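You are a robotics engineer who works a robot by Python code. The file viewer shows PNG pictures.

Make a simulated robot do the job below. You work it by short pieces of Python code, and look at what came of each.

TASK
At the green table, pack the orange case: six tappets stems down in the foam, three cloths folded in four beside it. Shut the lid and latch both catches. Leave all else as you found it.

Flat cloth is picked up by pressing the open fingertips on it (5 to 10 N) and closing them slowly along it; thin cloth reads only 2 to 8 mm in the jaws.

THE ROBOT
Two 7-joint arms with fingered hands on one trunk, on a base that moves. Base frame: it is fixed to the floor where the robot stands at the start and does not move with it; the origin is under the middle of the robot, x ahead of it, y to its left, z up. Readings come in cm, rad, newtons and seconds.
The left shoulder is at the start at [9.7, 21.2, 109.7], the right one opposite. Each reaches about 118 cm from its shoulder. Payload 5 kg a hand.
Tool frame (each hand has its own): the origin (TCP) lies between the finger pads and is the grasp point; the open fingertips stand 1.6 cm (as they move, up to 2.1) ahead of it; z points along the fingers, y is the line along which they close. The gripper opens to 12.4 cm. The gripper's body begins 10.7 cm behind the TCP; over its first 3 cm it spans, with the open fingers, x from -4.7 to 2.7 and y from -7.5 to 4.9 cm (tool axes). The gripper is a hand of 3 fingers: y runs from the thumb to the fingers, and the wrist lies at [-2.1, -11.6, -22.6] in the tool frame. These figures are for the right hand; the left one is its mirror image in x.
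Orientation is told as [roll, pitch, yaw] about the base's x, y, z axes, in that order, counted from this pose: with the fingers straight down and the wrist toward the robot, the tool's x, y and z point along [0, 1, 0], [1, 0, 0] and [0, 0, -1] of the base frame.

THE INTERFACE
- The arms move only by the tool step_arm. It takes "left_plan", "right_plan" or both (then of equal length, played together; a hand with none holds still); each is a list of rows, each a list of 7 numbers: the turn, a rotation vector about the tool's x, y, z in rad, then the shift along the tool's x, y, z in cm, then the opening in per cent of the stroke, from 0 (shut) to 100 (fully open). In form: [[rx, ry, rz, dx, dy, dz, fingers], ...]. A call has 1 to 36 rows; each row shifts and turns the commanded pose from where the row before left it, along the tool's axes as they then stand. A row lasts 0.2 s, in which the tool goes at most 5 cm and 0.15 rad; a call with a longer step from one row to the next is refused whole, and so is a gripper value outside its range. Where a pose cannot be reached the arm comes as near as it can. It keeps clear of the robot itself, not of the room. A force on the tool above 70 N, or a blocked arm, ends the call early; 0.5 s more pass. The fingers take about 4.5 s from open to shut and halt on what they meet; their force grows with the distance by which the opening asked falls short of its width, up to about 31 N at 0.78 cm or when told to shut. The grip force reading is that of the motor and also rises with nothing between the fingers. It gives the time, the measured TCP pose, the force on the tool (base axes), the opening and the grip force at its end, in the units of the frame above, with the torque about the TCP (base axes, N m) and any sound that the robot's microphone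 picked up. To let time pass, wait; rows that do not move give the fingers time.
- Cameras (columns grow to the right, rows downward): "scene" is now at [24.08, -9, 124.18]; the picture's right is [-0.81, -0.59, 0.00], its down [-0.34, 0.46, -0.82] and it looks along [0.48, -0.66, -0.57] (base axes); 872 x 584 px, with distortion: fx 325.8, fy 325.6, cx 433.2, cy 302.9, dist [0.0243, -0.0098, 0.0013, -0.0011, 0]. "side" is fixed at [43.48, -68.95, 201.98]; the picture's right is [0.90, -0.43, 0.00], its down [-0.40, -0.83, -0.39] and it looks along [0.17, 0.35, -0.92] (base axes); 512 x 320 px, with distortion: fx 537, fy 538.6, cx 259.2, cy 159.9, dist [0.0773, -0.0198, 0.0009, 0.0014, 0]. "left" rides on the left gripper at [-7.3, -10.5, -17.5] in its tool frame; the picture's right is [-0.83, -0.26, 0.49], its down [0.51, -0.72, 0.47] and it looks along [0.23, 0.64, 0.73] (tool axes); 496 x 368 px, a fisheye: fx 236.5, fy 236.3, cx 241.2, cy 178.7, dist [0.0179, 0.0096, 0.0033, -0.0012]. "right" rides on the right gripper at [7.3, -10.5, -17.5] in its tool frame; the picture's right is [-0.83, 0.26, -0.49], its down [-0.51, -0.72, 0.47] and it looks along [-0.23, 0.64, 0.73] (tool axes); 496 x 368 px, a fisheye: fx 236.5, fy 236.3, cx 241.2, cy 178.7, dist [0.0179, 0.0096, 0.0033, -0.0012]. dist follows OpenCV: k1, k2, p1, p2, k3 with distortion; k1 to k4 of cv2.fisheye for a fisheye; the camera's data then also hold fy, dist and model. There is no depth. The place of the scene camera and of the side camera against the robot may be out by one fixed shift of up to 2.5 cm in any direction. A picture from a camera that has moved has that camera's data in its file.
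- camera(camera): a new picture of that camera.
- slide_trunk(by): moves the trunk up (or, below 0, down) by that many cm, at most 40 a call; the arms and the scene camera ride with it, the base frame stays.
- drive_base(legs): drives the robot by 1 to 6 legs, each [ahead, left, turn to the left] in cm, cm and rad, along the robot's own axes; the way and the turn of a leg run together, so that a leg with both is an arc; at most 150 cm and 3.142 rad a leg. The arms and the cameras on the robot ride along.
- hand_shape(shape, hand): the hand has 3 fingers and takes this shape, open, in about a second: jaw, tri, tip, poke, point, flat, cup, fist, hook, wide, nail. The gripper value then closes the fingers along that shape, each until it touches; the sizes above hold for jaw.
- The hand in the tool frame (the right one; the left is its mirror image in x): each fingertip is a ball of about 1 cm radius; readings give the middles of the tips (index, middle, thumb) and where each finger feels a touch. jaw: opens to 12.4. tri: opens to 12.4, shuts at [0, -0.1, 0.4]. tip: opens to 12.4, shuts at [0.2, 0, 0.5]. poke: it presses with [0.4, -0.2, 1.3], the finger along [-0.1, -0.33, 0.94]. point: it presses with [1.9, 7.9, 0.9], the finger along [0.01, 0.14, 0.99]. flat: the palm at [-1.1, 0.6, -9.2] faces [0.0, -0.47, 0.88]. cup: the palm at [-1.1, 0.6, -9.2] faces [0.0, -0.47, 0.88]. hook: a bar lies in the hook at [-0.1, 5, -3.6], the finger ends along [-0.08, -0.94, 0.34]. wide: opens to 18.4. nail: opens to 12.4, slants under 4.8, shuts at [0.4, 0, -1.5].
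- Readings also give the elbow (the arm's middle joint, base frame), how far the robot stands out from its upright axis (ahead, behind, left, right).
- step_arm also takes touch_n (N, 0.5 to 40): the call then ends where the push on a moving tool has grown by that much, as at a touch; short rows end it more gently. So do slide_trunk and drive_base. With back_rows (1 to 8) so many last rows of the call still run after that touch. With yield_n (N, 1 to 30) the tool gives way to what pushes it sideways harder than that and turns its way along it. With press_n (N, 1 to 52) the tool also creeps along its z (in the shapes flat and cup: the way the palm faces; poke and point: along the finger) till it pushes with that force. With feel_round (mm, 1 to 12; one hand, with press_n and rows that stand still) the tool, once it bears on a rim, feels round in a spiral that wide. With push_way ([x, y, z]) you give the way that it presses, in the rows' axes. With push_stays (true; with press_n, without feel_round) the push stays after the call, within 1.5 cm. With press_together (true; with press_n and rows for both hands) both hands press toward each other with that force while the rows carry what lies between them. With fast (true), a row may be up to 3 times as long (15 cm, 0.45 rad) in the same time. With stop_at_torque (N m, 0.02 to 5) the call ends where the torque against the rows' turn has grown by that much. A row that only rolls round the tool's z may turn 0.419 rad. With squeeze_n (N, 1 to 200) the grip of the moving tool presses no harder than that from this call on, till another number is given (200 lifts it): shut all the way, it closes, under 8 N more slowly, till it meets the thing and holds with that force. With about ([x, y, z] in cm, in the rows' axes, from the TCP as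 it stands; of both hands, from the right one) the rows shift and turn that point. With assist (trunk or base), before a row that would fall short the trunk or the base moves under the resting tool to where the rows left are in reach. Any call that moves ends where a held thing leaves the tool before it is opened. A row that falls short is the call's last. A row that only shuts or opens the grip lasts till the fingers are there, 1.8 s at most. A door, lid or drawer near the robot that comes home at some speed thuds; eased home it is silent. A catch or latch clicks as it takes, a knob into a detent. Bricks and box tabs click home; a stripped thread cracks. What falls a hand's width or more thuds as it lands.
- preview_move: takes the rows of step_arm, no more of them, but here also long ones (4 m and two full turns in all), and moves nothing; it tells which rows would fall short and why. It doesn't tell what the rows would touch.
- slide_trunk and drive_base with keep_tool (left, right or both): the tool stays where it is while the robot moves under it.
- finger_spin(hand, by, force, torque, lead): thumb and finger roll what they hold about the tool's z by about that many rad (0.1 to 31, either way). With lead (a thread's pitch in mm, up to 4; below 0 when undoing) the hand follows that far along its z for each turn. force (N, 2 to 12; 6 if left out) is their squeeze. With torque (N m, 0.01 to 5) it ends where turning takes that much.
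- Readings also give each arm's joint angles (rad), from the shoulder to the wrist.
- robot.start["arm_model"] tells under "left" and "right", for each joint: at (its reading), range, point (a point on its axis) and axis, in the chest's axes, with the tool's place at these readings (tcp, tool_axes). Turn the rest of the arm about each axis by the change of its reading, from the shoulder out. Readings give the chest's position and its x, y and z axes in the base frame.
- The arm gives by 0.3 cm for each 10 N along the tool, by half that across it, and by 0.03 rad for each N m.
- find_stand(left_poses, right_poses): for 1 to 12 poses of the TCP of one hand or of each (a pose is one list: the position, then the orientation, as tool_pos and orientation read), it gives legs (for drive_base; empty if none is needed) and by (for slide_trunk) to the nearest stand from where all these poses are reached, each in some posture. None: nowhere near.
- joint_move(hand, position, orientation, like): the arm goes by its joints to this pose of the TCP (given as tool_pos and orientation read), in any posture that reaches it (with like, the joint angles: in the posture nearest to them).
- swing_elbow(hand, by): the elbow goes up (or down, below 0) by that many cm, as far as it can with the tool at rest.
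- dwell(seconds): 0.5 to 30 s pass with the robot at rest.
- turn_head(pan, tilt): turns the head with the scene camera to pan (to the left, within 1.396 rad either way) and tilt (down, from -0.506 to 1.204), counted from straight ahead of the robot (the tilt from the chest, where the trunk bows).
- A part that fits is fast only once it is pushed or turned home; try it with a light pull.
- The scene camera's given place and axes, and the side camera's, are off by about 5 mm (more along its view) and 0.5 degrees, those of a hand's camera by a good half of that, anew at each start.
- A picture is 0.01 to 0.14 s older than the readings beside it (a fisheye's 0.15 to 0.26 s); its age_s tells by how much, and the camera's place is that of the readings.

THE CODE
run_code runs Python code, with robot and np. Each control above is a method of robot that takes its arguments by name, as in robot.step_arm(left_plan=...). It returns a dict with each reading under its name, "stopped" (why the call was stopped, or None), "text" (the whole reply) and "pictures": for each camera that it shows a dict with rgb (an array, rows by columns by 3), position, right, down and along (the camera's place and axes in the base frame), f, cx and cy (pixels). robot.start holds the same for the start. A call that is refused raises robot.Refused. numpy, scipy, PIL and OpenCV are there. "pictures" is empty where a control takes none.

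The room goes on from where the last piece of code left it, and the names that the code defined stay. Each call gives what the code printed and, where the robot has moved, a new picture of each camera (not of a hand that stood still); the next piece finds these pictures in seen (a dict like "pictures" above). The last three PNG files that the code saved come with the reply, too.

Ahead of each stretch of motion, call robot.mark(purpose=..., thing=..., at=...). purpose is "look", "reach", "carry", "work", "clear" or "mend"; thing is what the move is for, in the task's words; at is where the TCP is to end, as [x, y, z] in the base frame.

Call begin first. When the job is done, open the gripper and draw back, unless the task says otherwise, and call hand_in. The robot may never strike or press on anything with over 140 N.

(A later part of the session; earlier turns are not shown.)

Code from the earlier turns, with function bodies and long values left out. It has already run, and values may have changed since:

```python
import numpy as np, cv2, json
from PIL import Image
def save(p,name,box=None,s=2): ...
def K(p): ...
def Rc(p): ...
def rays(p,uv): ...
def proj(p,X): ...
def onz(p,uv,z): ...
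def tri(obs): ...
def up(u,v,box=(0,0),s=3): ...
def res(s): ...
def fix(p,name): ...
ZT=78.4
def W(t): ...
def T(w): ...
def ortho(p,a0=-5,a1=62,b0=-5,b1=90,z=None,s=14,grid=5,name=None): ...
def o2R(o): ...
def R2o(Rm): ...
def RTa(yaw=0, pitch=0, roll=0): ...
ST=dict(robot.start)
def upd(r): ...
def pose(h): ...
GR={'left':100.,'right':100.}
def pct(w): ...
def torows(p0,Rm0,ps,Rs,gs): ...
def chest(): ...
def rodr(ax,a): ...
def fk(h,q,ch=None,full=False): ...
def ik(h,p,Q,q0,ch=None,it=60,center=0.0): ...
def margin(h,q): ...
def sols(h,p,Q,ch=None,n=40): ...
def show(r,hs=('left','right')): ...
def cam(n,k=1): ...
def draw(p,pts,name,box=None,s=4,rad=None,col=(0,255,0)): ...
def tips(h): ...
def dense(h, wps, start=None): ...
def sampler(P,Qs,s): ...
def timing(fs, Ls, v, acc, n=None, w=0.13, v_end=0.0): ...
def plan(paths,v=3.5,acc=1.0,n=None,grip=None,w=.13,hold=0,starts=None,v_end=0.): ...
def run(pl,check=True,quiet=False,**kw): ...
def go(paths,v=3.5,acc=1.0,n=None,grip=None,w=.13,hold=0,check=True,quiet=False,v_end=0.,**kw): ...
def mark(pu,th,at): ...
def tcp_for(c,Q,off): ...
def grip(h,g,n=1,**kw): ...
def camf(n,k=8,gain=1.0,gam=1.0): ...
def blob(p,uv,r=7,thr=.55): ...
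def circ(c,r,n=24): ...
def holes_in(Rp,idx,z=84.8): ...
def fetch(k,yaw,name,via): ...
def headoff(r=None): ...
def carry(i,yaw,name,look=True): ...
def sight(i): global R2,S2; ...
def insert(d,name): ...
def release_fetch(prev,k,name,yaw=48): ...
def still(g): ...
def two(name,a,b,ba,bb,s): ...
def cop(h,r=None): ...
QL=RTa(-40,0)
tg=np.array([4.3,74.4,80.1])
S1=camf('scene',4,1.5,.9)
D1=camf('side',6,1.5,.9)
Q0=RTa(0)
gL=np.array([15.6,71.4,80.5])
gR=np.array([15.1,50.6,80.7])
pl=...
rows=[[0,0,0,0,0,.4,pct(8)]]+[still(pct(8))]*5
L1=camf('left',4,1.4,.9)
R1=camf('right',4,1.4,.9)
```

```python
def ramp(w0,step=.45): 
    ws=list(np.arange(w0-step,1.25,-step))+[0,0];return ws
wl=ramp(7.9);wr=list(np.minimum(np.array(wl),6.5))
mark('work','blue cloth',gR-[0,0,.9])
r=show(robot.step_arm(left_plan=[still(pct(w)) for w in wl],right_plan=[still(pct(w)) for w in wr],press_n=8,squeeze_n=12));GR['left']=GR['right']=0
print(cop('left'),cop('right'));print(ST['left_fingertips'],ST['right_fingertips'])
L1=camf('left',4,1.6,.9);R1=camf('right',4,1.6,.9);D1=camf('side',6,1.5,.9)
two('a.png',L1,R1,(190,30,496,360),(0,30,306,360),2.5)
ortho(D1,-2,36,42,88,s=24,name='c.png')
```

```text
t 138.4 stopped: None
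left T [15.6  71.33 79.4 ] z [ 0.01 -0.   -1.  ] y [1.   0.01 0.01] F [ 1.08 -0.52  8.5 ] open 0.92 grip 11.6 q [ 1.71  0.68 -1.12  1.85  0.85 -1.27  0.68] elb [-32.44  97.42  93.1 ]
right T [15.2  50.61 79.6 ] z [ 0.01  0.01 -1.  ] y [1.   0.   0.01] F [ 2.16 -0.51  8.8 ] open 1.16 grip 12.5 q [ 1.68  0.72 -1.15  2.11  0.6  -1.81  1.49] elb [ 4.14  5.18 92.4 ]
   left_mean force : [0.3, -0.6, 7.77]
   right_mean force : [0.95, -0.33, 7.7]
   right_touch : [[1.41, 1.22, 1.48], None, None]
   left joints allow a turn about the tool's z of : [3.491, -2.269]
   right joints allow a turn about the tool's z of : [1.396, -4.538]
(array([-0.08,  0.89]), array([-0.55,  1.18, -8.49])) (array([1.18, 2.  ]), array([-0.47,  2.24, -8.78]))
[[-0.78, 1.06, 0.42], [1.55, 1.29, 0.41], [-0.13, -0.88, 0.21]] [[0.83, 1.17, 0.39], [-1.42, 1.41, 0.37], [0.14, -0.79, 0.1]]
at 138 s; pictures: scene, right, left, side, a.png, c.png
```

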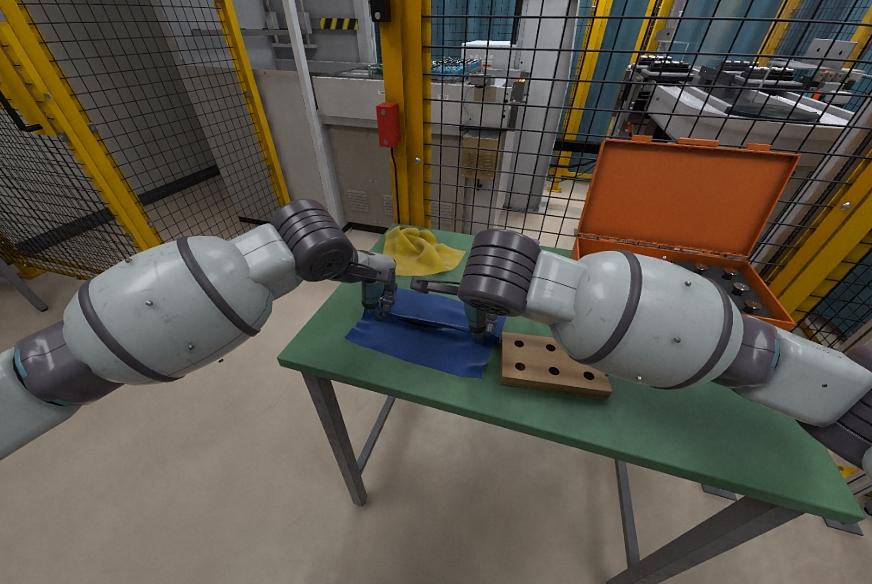

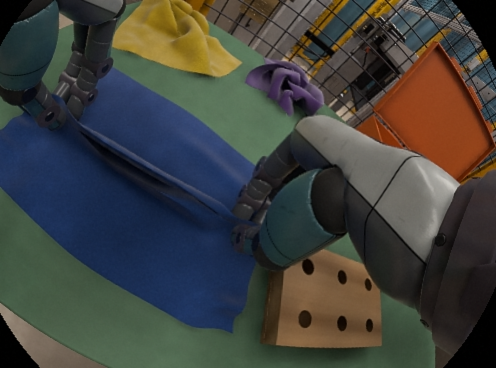

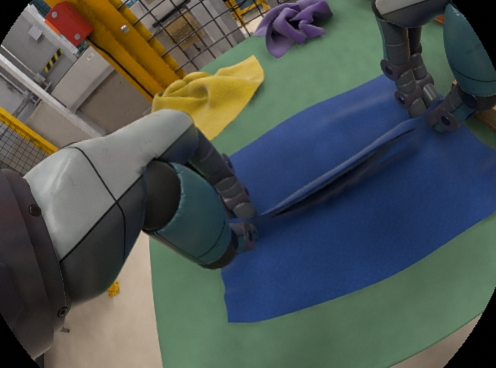

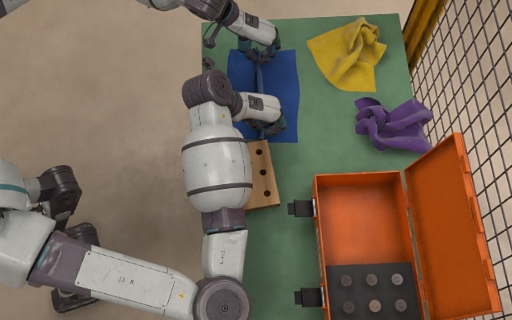

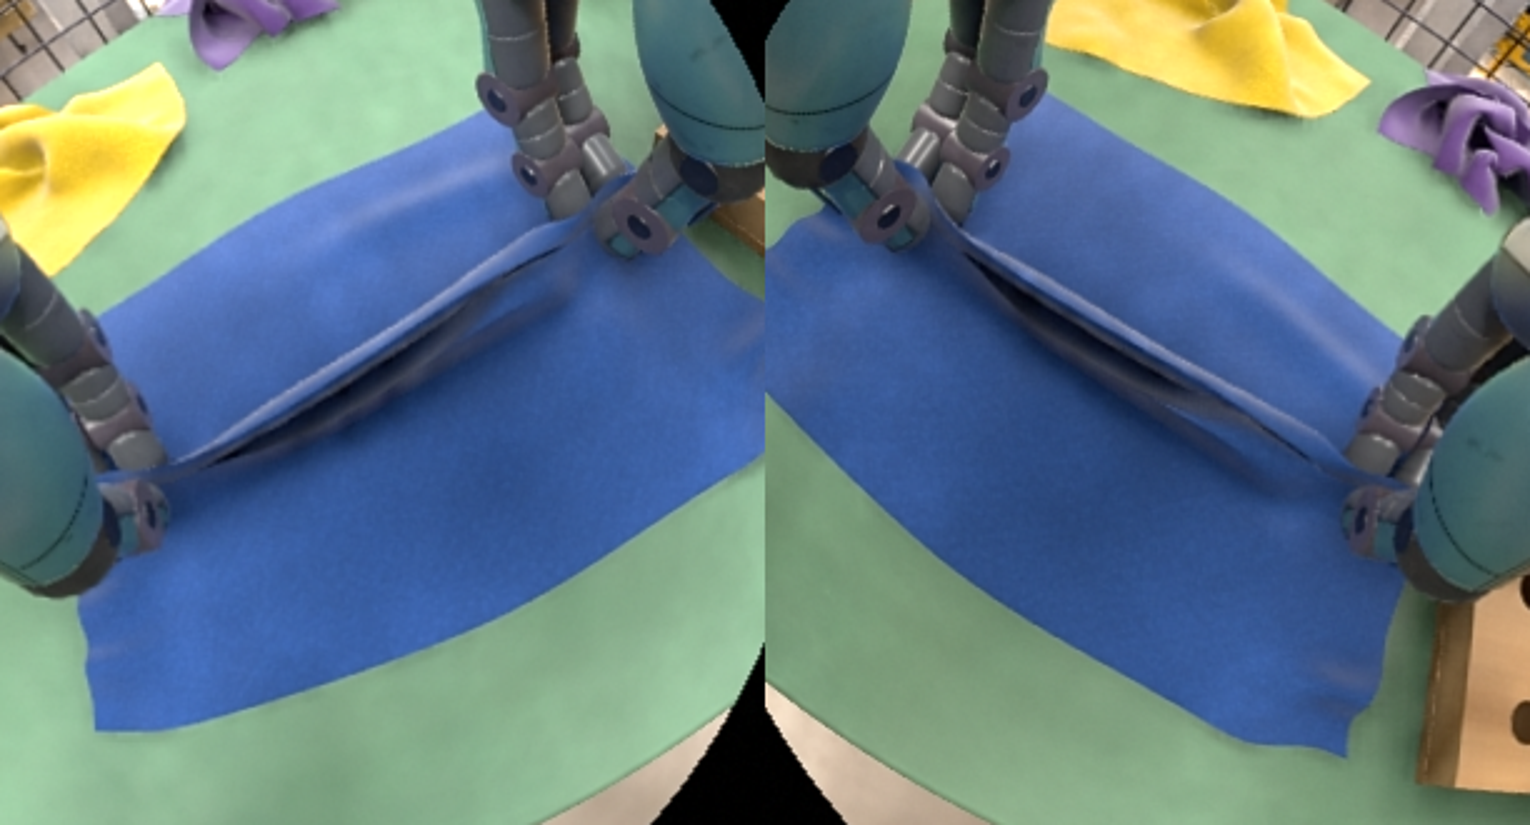

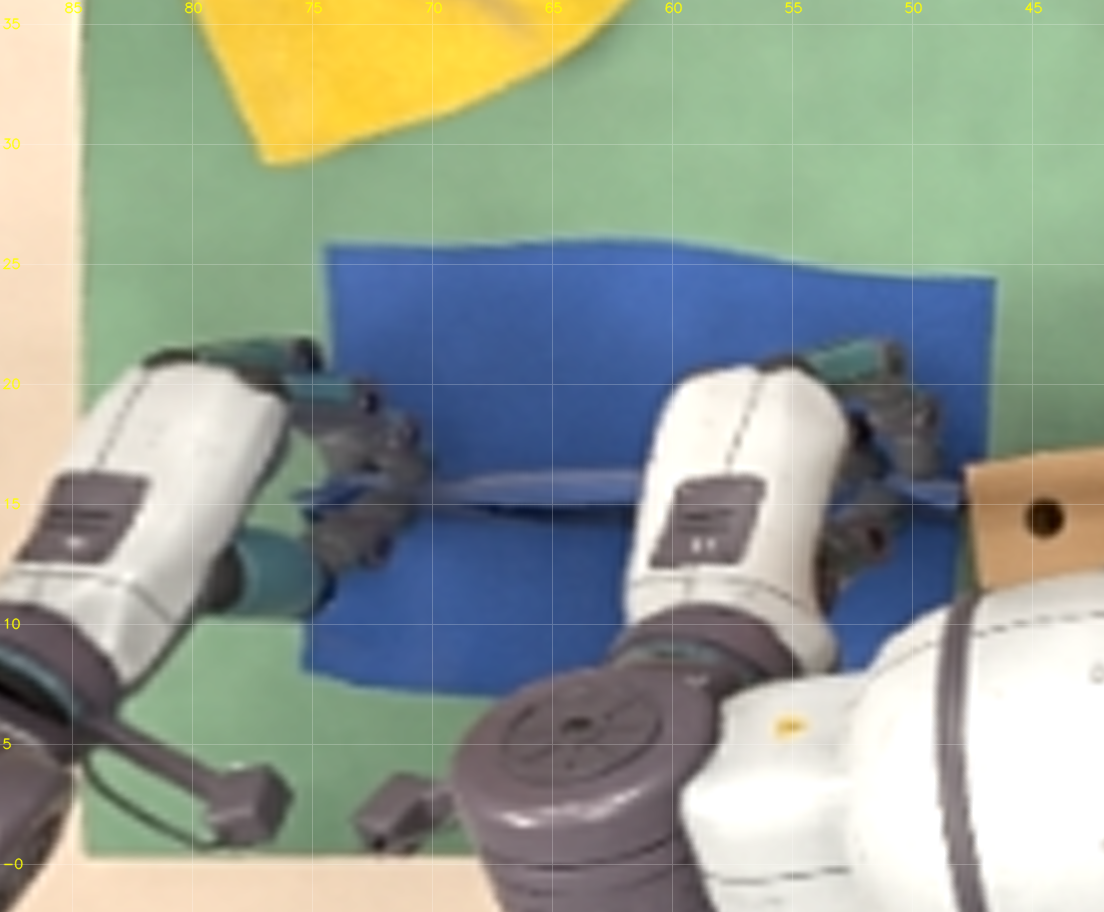

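```python
pL=T(pose('left')[0]);pR=T(pose('right')[0])
tL=np.array([20,73.4,93.5]);tR=np.array([20,52.5,93.5])
mark('work','blue cloth',tR)
r=go({'left':[(pL+[0,.3,4],Q0),(pL+[.8,1.3,10],Q0),(tL,Q0)],'right':[(pR+[0,.3,4],Q0),(pR+[1,1.3,10],Q0),(tR,Q0)]},v=1.6,acc=.4)
print(ST['left_fingertips'],ST['right_fingertips'])
L1=camf('left',4,1.6,.9);R1=camf('right',4,1.6,.9);S1=camf('scene',6,1.6,.9)
two('a.png',L1,R1,(150,30,496,360),(0,30,346,360),2.2)
save(S1,'b.png',(300,210,540,400),s=5)
```

```text
rows 14
t 141.8 stopped: None
left T [20.14 73.32 93.  ] z [-0.    0.01 -1.  ] y [ 1. -0. -0.] F [ 0.32 -0.52 -0.3 ] open 0.55 grip 11.9 q [ 1.91  0.6  -1.06  1.71  1.02 -1.41  0.57] elb [-27.12  96.38 100.2 ]
right T [19.98 52.55 92.95] z [-0.01 -0.   -1.  ] y [ 1.   -0.   -0.01] F [-0.17  0.15 -0.2 ] open 1.12 grip 11.8 q [ 2.01  0.7  -1.22  1.97  0.88 -1.83  1.46] elb [  7.94   7.73 104.1 ]
   left joints allow a turn about the tool's z of : [3.142, -2.793]
   right joints allow a turn about the tool's z of : [1.92, -4.189]
[[-0.78, 1.06, 0.42], [1.49, 0.92, 0.31], [-0.02, -0.76, 0.24]] [[0.83, 1.16, 0.32], [-1.49, 1.39, 0.31], [0.14, -0.79, 0.1]]
at 142 s; pictures: scene, right, left, side, a.png, b.png
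```

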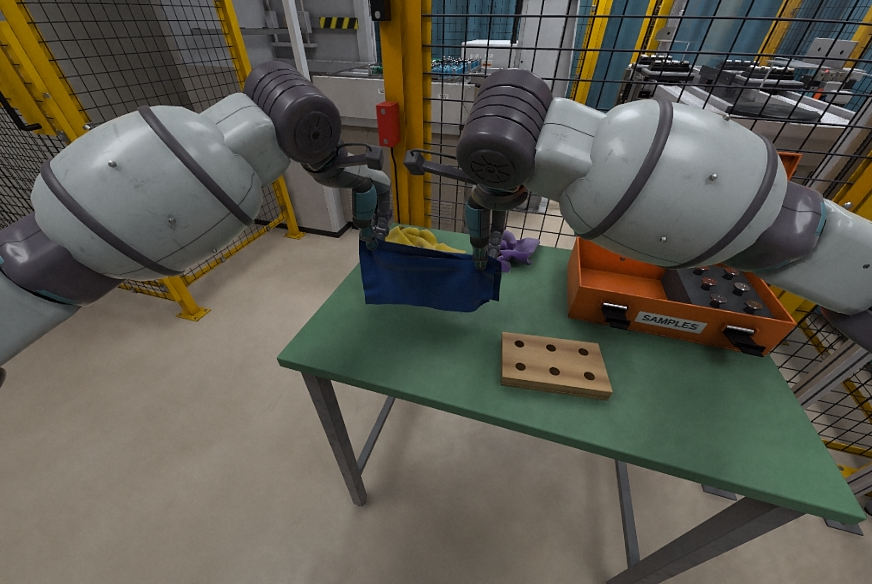

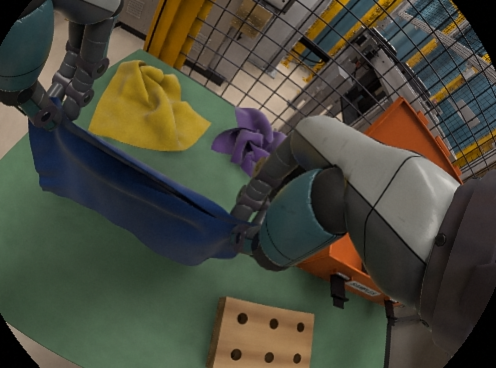

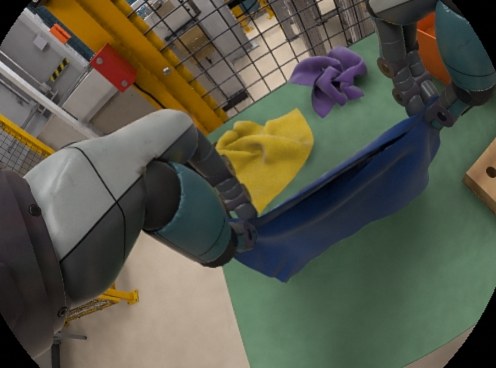

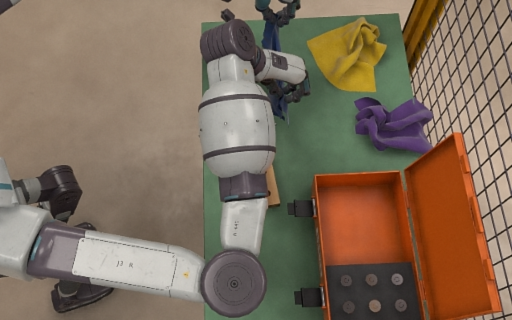

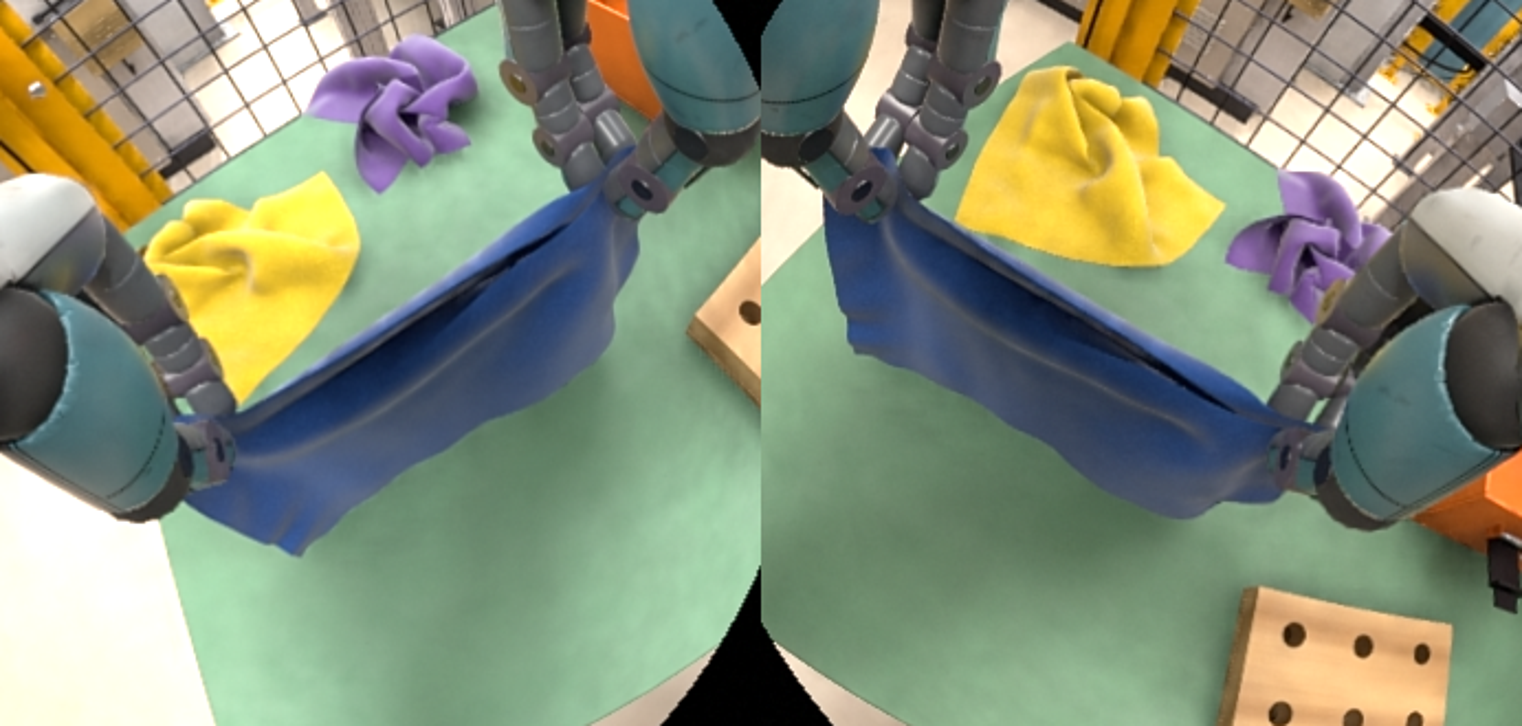

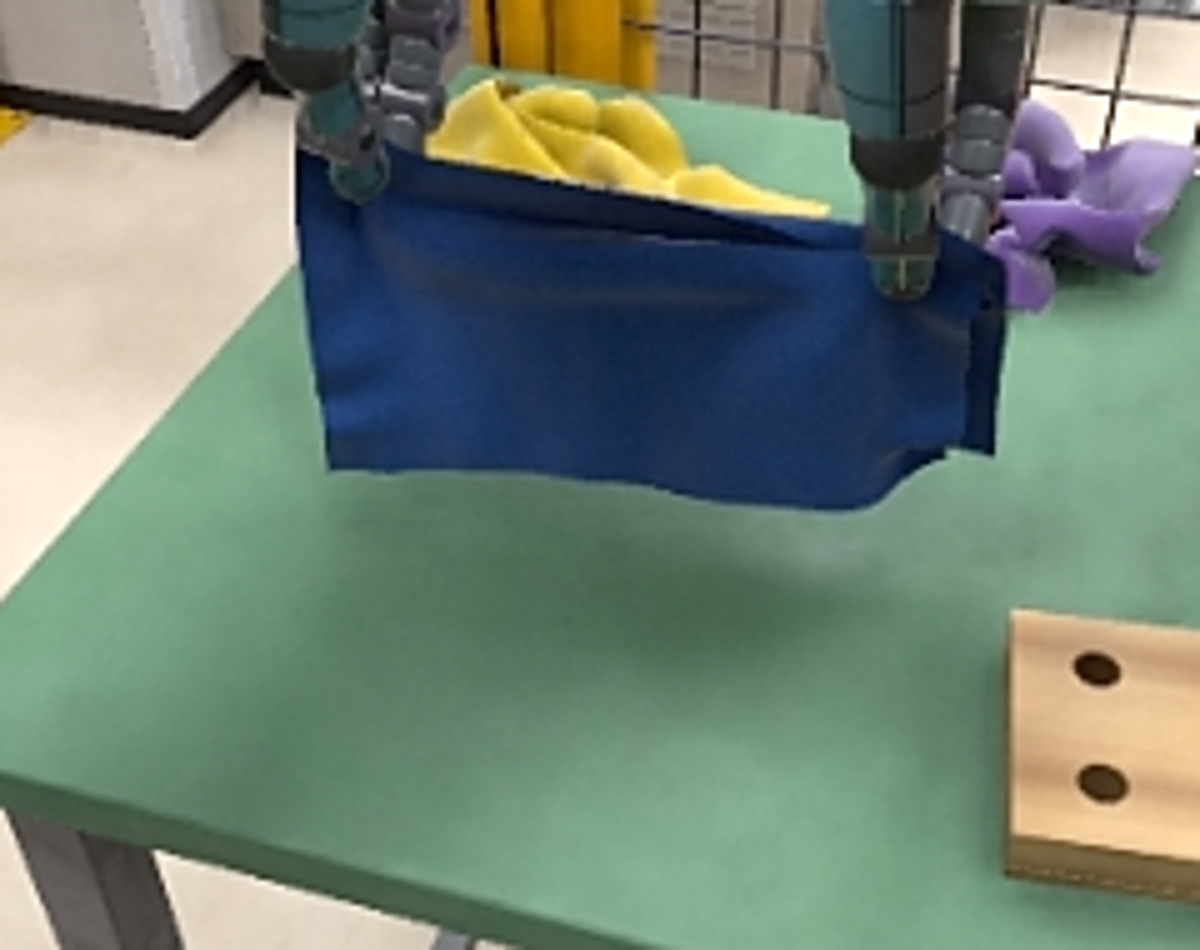

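```python
def vert(p,a,b0,b1,z0,z1,s=30,name=None,grid=2,axis='a'):
    h=int((z1-z0)*s);w=int((b1-b0)*s)
    bb,zz=np.meshgrid(b1-(np.arange(w)+.5)/s,z1-(np.arange(h)+.5)/s)
    c=np.full(bb.size,a)
    X=W(np.stack([c,bb.ravel(),zz.ravel()] if axis=='a' else [bb.ravel(),c,zz.ravel()],1))
    uv=proj(p,X).astype(np.float32)
    im=cv2.remap(p['rgb'],uv[:,0].reshape(h,w),uv[:,1].reshape(h,w),cv2.INTER_CUBIC);ov=im.copy()
    for z in np.arange(np.ceil(z0/grid)*grid,z1,grid): cv2.line(ov,(0,int((z1-z)*s)),(w,int((z1-z)*s)),(255,255,255),1)
    for b in np.arange(np.ceil(b0/grid)*grid,b1,grid): cv2.line(ov,(int((b1-b)*s),0),(int((b1-b)*s),h),(255,255,255),1)
    im=cv2.addWeighted(im,.8,ov,.2,0)
    for z in np.arange(np.ceil(z0/grid)*grid,z1,grid): cv2.putText(im,'%g'%z,(2,int((z1-z)*s)+4),0,.45,(255,255,0),1,cv2.LINE_AA)
    for b in np.arange(np.ceil(b0/grid)*grid,b1,grid): cv2.putText(im,'%g'%b,(int((b1-b)*s)-8,12),0,.45,(255,255,0),1,cv2.LINE_AA)
    if name: Image.fromarray(im).save(name)
    return im
S1=camf('scene',10,3,.8);L1=camf('left',6,2.5,.8);R1=camf('right',6,2.5,.8)
vert(S1,20,44,82,78,98,s=36,name='a.png')
two('b.png',L1,R1,(330,80,460,220),(10,90,140,230),5.5)
D1=camf('side',8,2,.8);save(D1,'c.png',(240,0,330,140),s=7)
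```

```text
at 142 s; pictures: a.png, b.png, c.png
```

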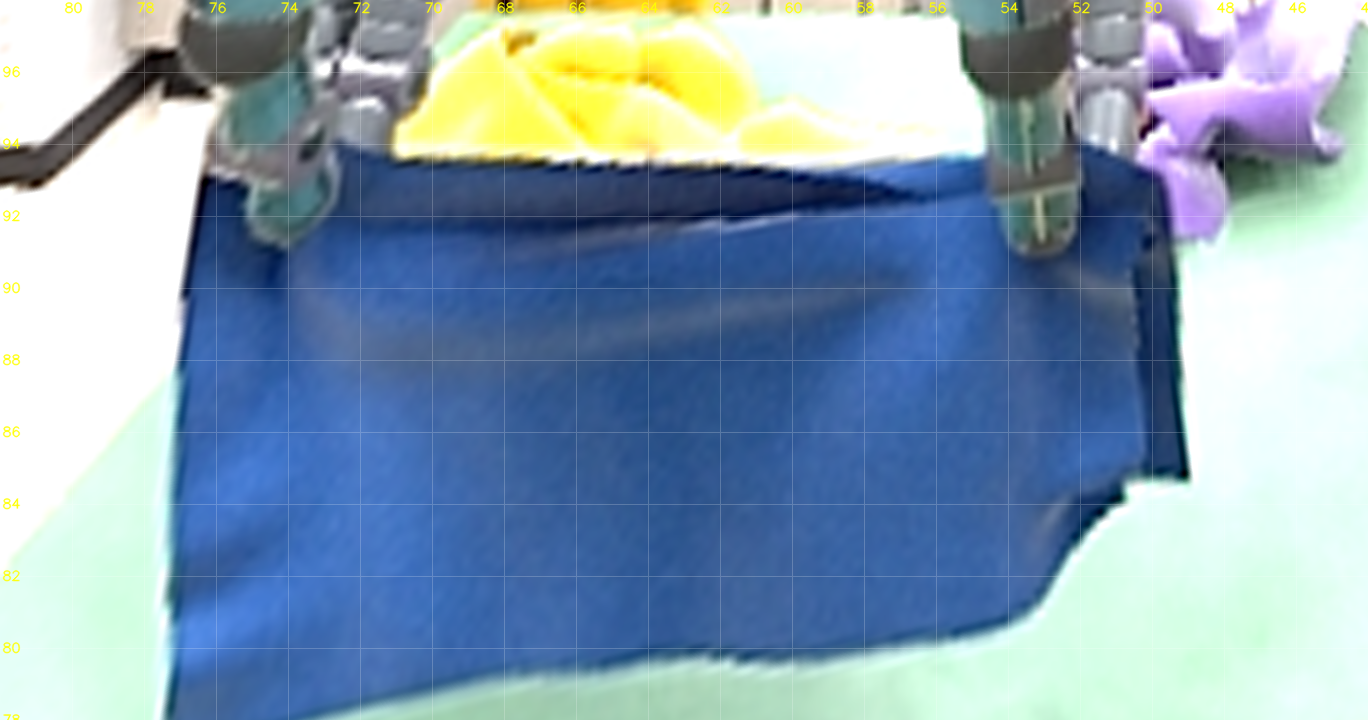

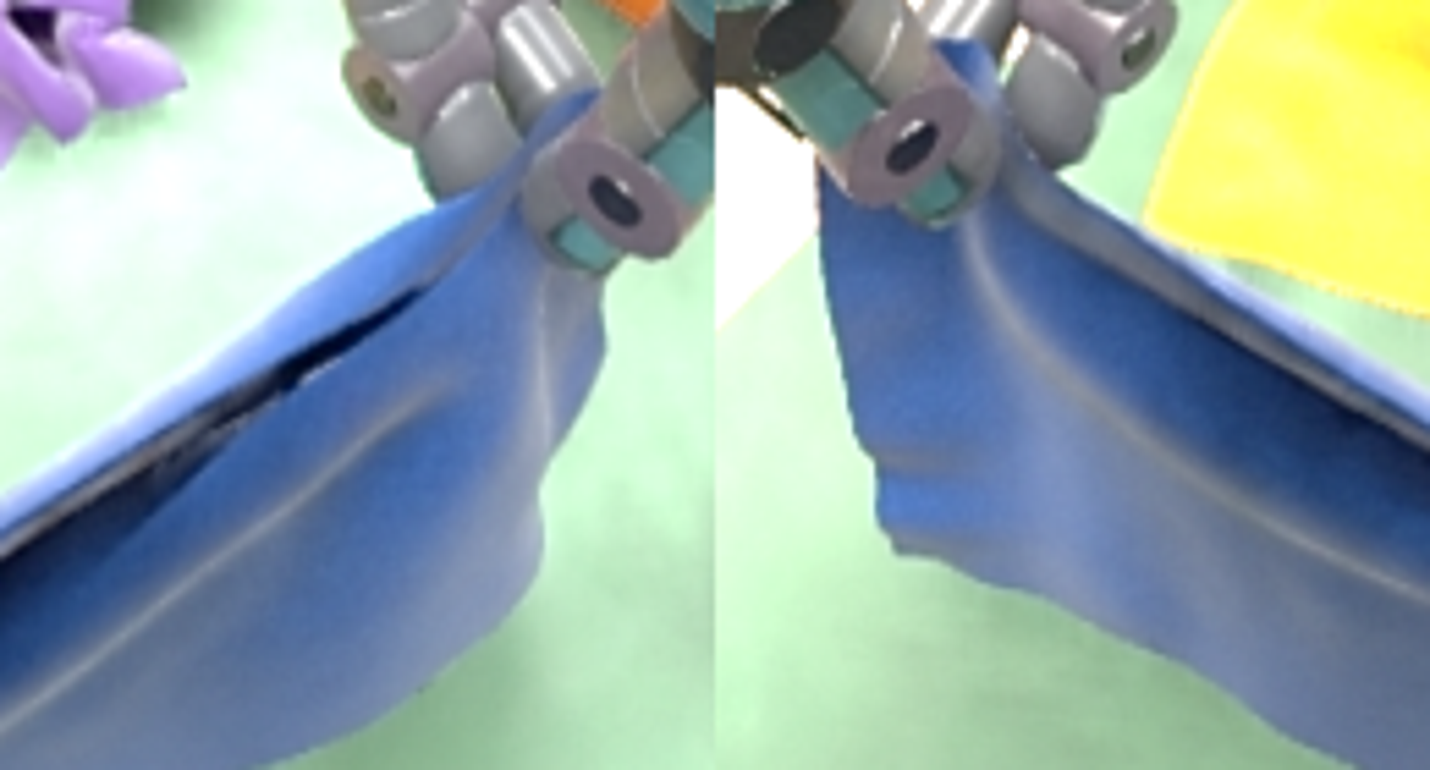

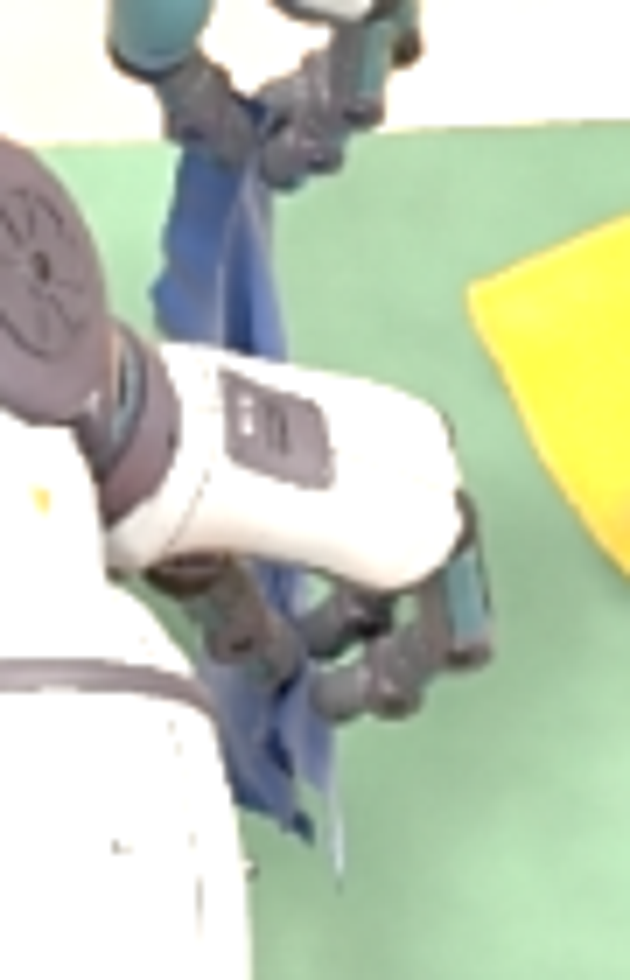

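```python
def both(a,z,Q,bl,br,dzl=-.3): return ([a,bl,z+dzl],Q),([a,br,z],Q)
bl,br=73.5,52.5
w=[both(17.5,90.8,RTa(0,4),bl,br),both(11.5,85.2,RTa(0,17),bl,br),both(6,81.6,RTa(0,28),bl,br)]
mark('work','blue cloth',w[-1][1][0])
r=go({'left':[x[0] for x in w],'right':[x[1] for x in w]},v=1.5,acc=.4)
L1=camf('left',4,1.8,.9);R1=camf('right',4,1.8,.9);S1=camf('scene',6,1.8,.9)
two('a.png',L1,R1,(150,30,496,360),(0,30,346,360),2.2)
```

```text
rows 16
t 145.8 stopped: None
left T [ 5.91 73.5  81.29] z [ 0.47 -0.   -0.88] y [0.88 0.   0.47] F [ 0.03 -2.15  0.  ] open 0.55 grip 11.8 q [ 1.37  1.   -0.98  2.27  0.32 -0.91  0.96] elb [-50.21 101.92  90.31]
right T [ 6.07 52.47 81.56] z [ 0.47 -0.01 -0.88] y [0.88 0.01 0.47] F [ 0.09  1.88 -0.5 ] open 1.1 grip 11.5 q [ 2.25  0.52 -2.01  2.37  0.44 -2.01  2.2 ] elb [  9.54  16.34 110.7 ]
   left joints allow a turn about the tool's z of : [4.712, -1.222]
   right joints allow a turn about the tool's z of : [0.524, -1.745]
at 146 s; pictures: scene, right, left, side, a.png
```

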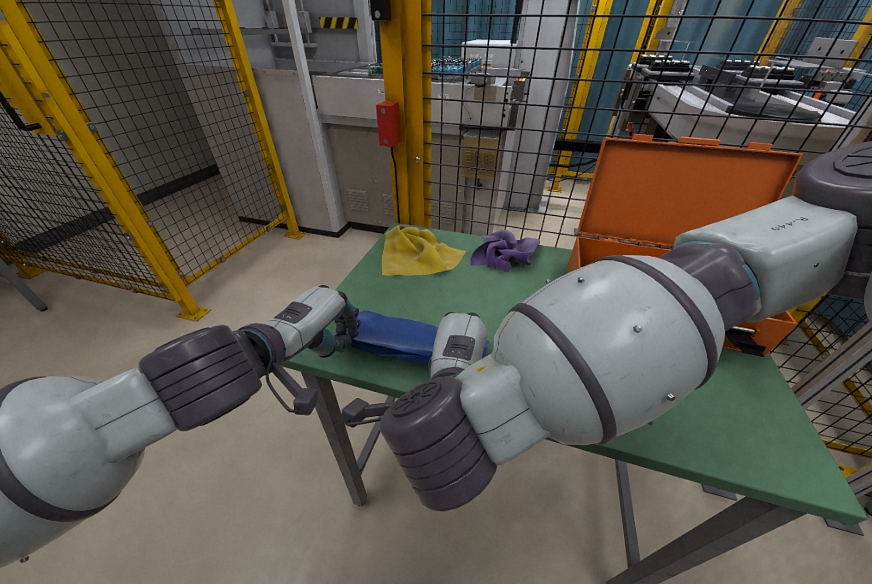

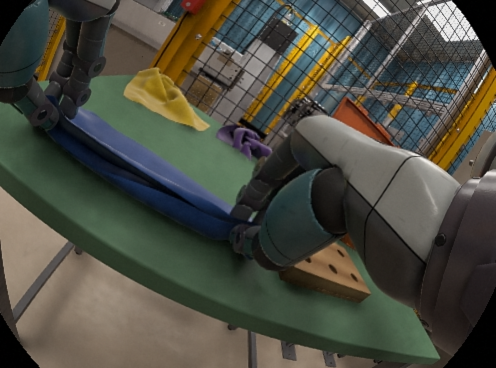

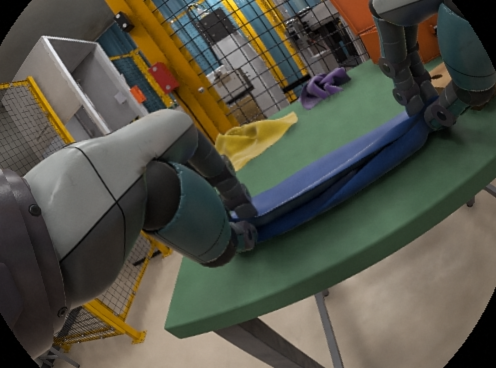

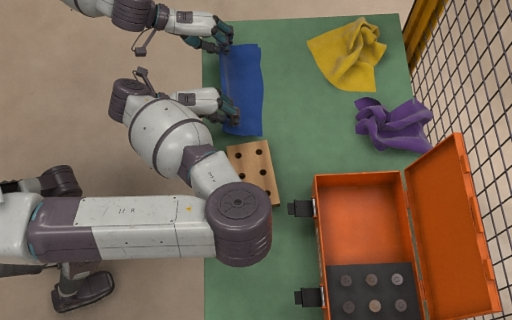

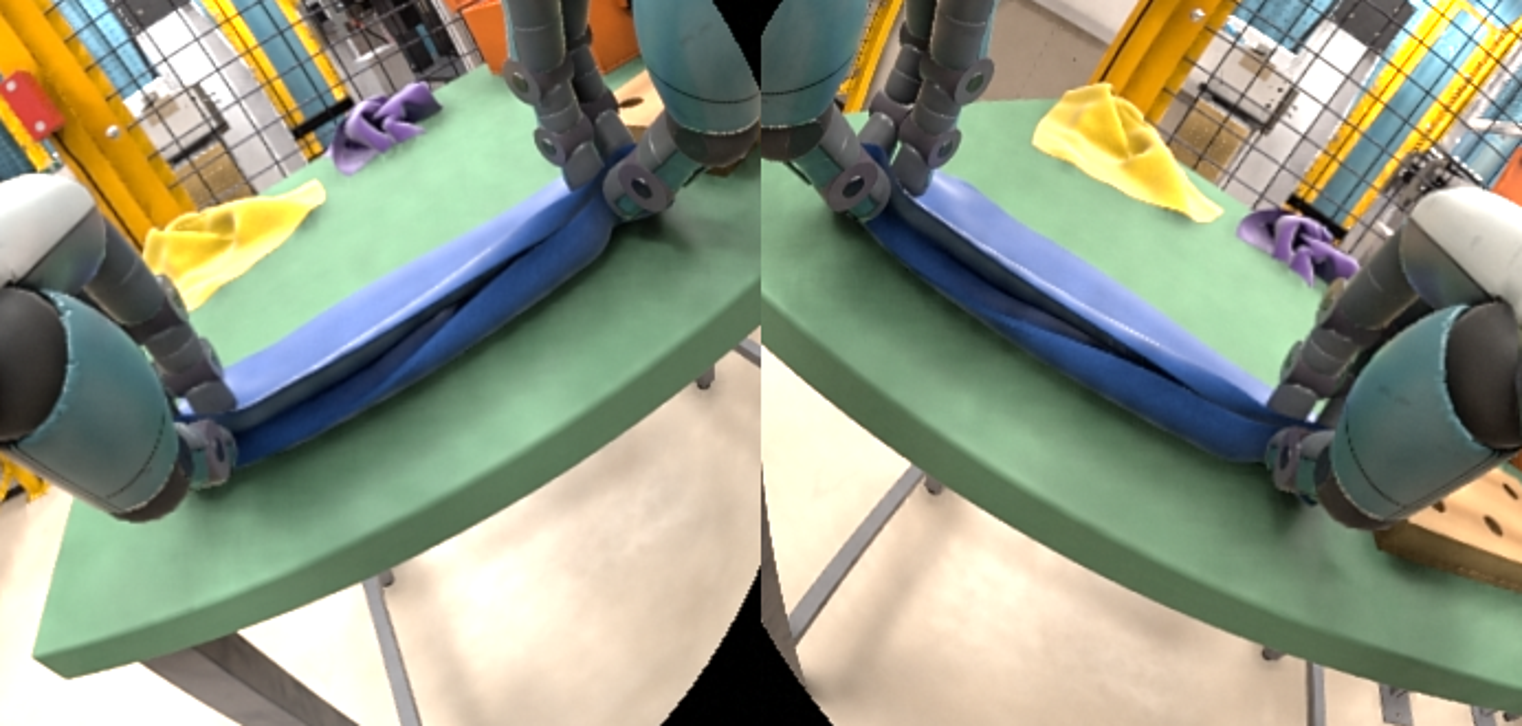

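```python
pL=T(pose('left')[0]);pR=T(pose('right')[0])
pl=plan({'left':[(pL+[-1.8,0,.7],RTa(0,24)),([2,76,86],RTa(-15,12)),([5,80,92],RTa(-40,0))],'right':[(pR+[-1.8,0,.7],RTa(3,24)),([2.5,51,86],RTa(25,12)),([5,48,92],RTa(60,0))]},v=2.5,acc=.4,grip={'left':pct(3),'right':pct(3)})
print(robot.preview_move(**pl)['text'])
mark('clear','blue cloth',[5,48,92])
r=show(robot.step_arm(left_plan=[still(pct(2.6))],right_plan=[still(pct(2.8))]))
r=run(pl,check=False)
L1=camf('left',4,1.6,.9);R1=camf('right',4,1.6,.9);S1=camf('scene',6,1.8,.9);D1=camf('side',6,1.8,.9)
two('a.png',L1,R1,(150,30,496,360),(0,30,346,360),2.2)
ortho(D1,-3,25,42,84,s=28,name='b.png')
save(S1,'c.png',(320,270,540,400),s=6)
```

```text
every row is in reach
left fingertips at the last pose, as now bent (base frame): [[72.8, 17.0, 91.6], [74.8, 18.2, 91.7], [72.7, 19.0, 91.8]]
right fingertips at the last pose, as now bent (base frame): [[61.1, -9.9, 91.6], [62.8, -11.6, 91.6], [60.0, -11.7, 91.8]]
t 147.4 stopped: None
left T [ 5.91 73.49 81.29] z [ 0.47 -0.01 -0.88] y [0.88 0.   0.47] F [ 0.02 -0.32 -0.2 ] open 2.52 grip 0.0 q [ 1.37  1.   -0.98  2.27  0.32 -0.91  0.96] elb [-50.21 101.92  90.31]
right T [ 6.08 52.42 81.54] z [ 0.47 -0.01 -0.88] y [0.88 0.01 0.47] F [-0.08  0.18 -0.4 ] open 2.85 grip 0.0 q [ 2.25  0.52 -2.01  2.37  0.44 -2.01  2.2 ] elb [  9.54  16.34 110.7 ]
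   left_mean force : [-0.29, -0.95, -0.01]
   right_mean force : [0.16, 0.71, -0.26]
   left joints allow a turn about the tool's z of : [4.712, -1.222]
   right joints allow a turn about the tool's z of : [0.524, -1.745]
rows 16
t 151.1 stopped: None
left T [ 5.   80.   92.03] z [-0. -0. -1.] y [ 0.77 -0.64  0.  ] F [-0.02 -0.22  0.  ] open 2.92 grip 0.1 q [ 1.86  0.95 -1.02  1.86  1.62 -1.26 -0.26] elb [-42.16 103.86 101.51]
right T [ 5.   47.97 91.91] z [-0.    0.01 -1.  ] y [0.5  0.86 0.  ] F [-0.18 -0.08 -0.1 ] open 2.76 grip 0.0 q [ 2.62  1.03 -1.93  2.32  1.3  -0.92  0.77] elb [  0.44  -7.28 119.79]
   left joints allow a turn about the tool's z of : [2.793, -3.316]
   right joints allow a turn about the tool's z of : [2.443, -3.665]
at 151 s; pictures: scene, right, left, side, a.png, b.png, c.png
```

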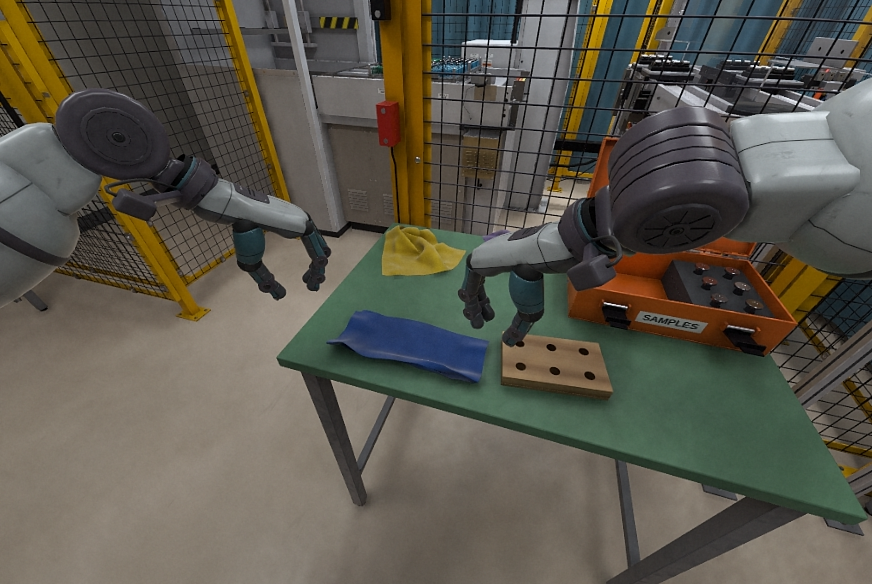

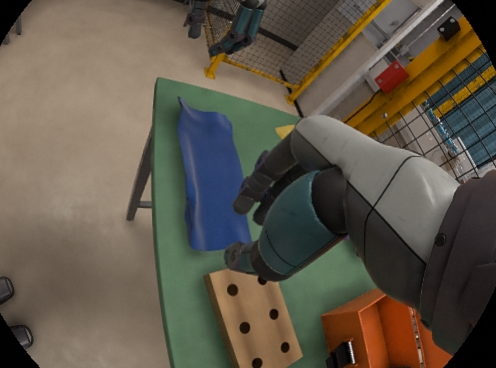

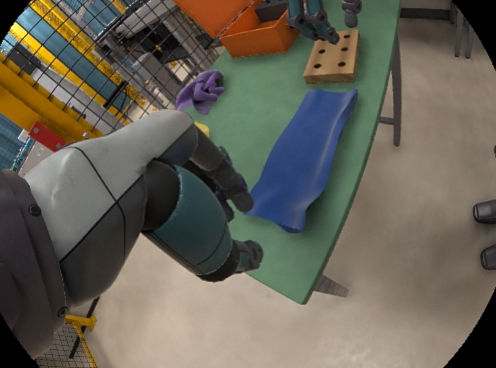

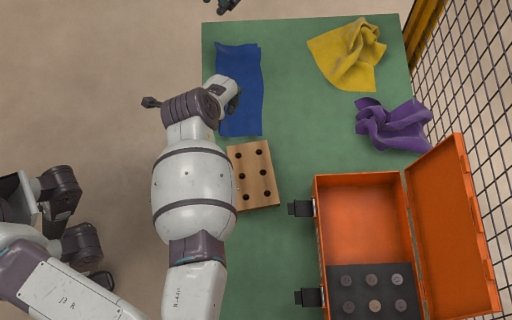

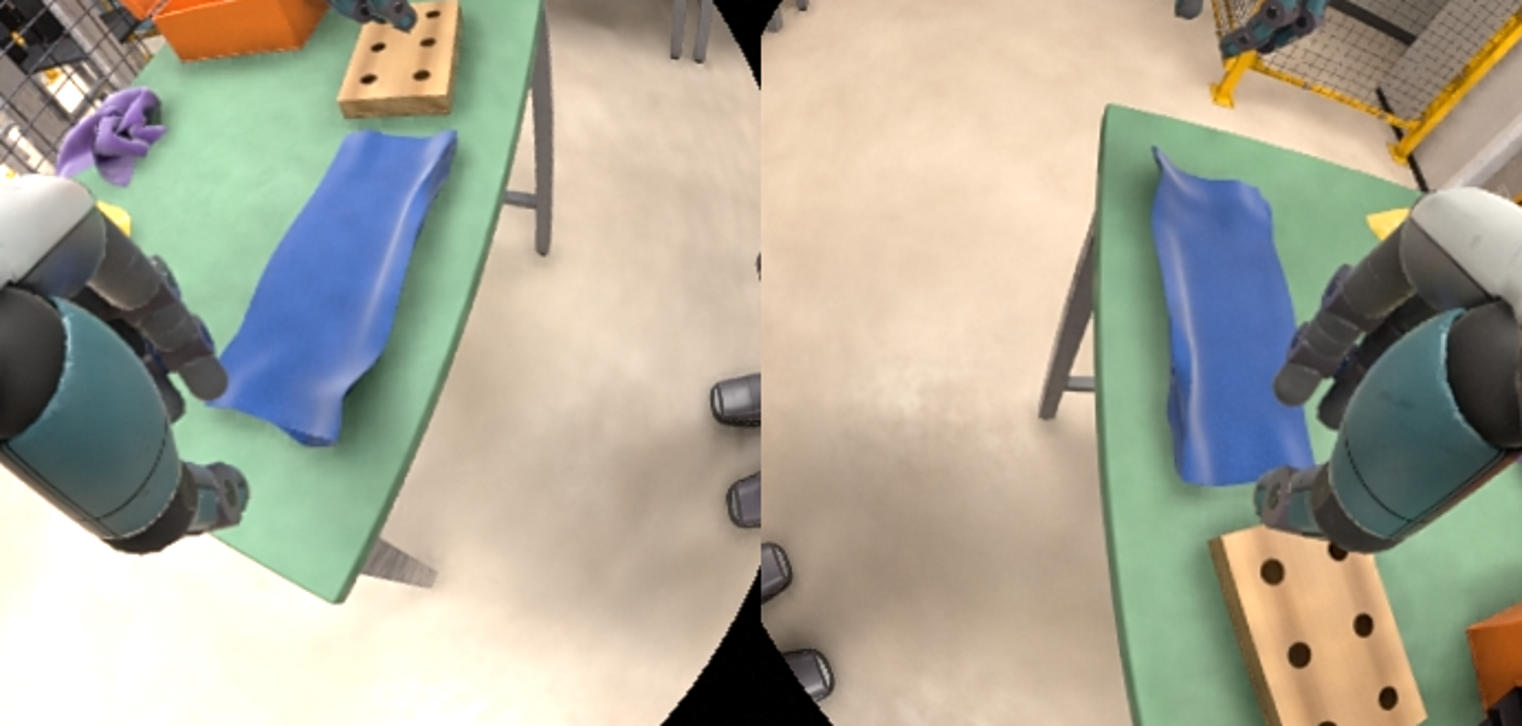

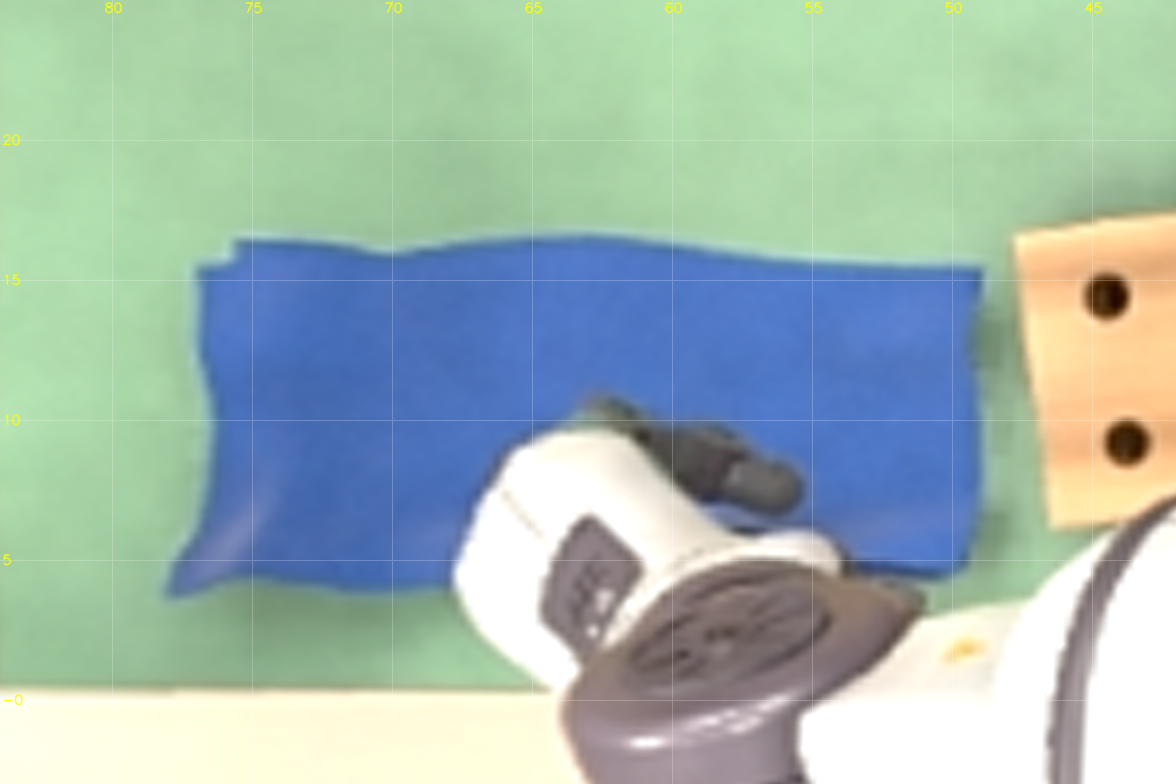

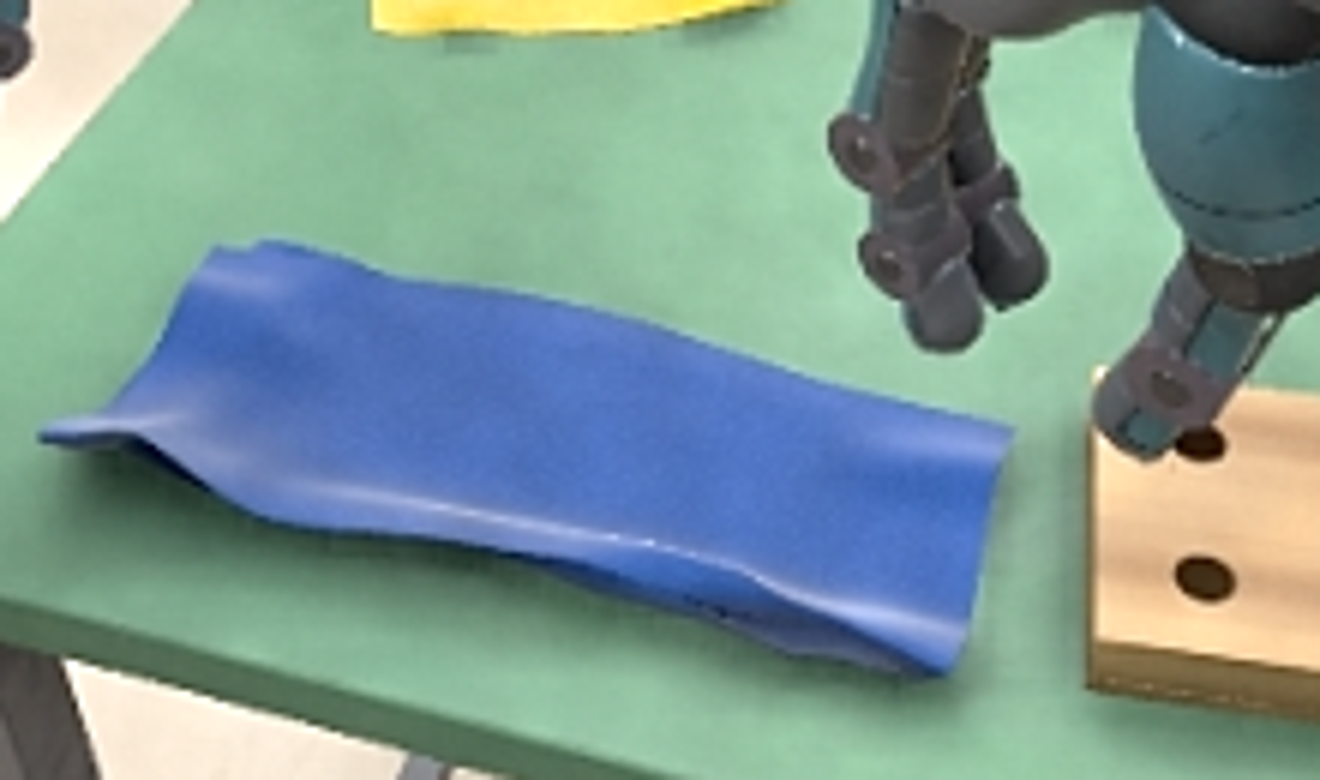

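```python
S1=camf('scene',12,2.6,.8);L1=camf('left',8,2.0,.85);R1=camf('right',8,2.0,.85)
def fromortho(p,a,b,z=None): return proj(p,W([a,b,ZT if z is None else z]))[0]
print(T(tri([(S1,up(38,437,(320,270),6)),(D1,fromortho(D1,3.6,78.1))])[0]))
print(T(tri([(S1,up(1017,428,(320,270),6)),(D1,fromortho(D1,15.4,48.9))])[0]))
print(T(tri([(S1,up(950,672,(320,270),6)),(D1,fromortho(D1,4.6,49.8))])[0]))
print(T(tri([(S1,up(215,248,(320,270),6)),(D1,fromortho(D1,15.4,77))])[0]))
save(S1,'a.png',(320,300,500,390),s=8)
two('b.png',L1,R1,(240,80,365,240),(165,90,260,255),6)
```

```text
[ 3.78 76.31 81.22]
[15.45 49.16 78.09]
[ 4.69 49.4  79.4 ]
[15.4  77.06 78.56]
at 151 s; pictures: a.png, b.png
```

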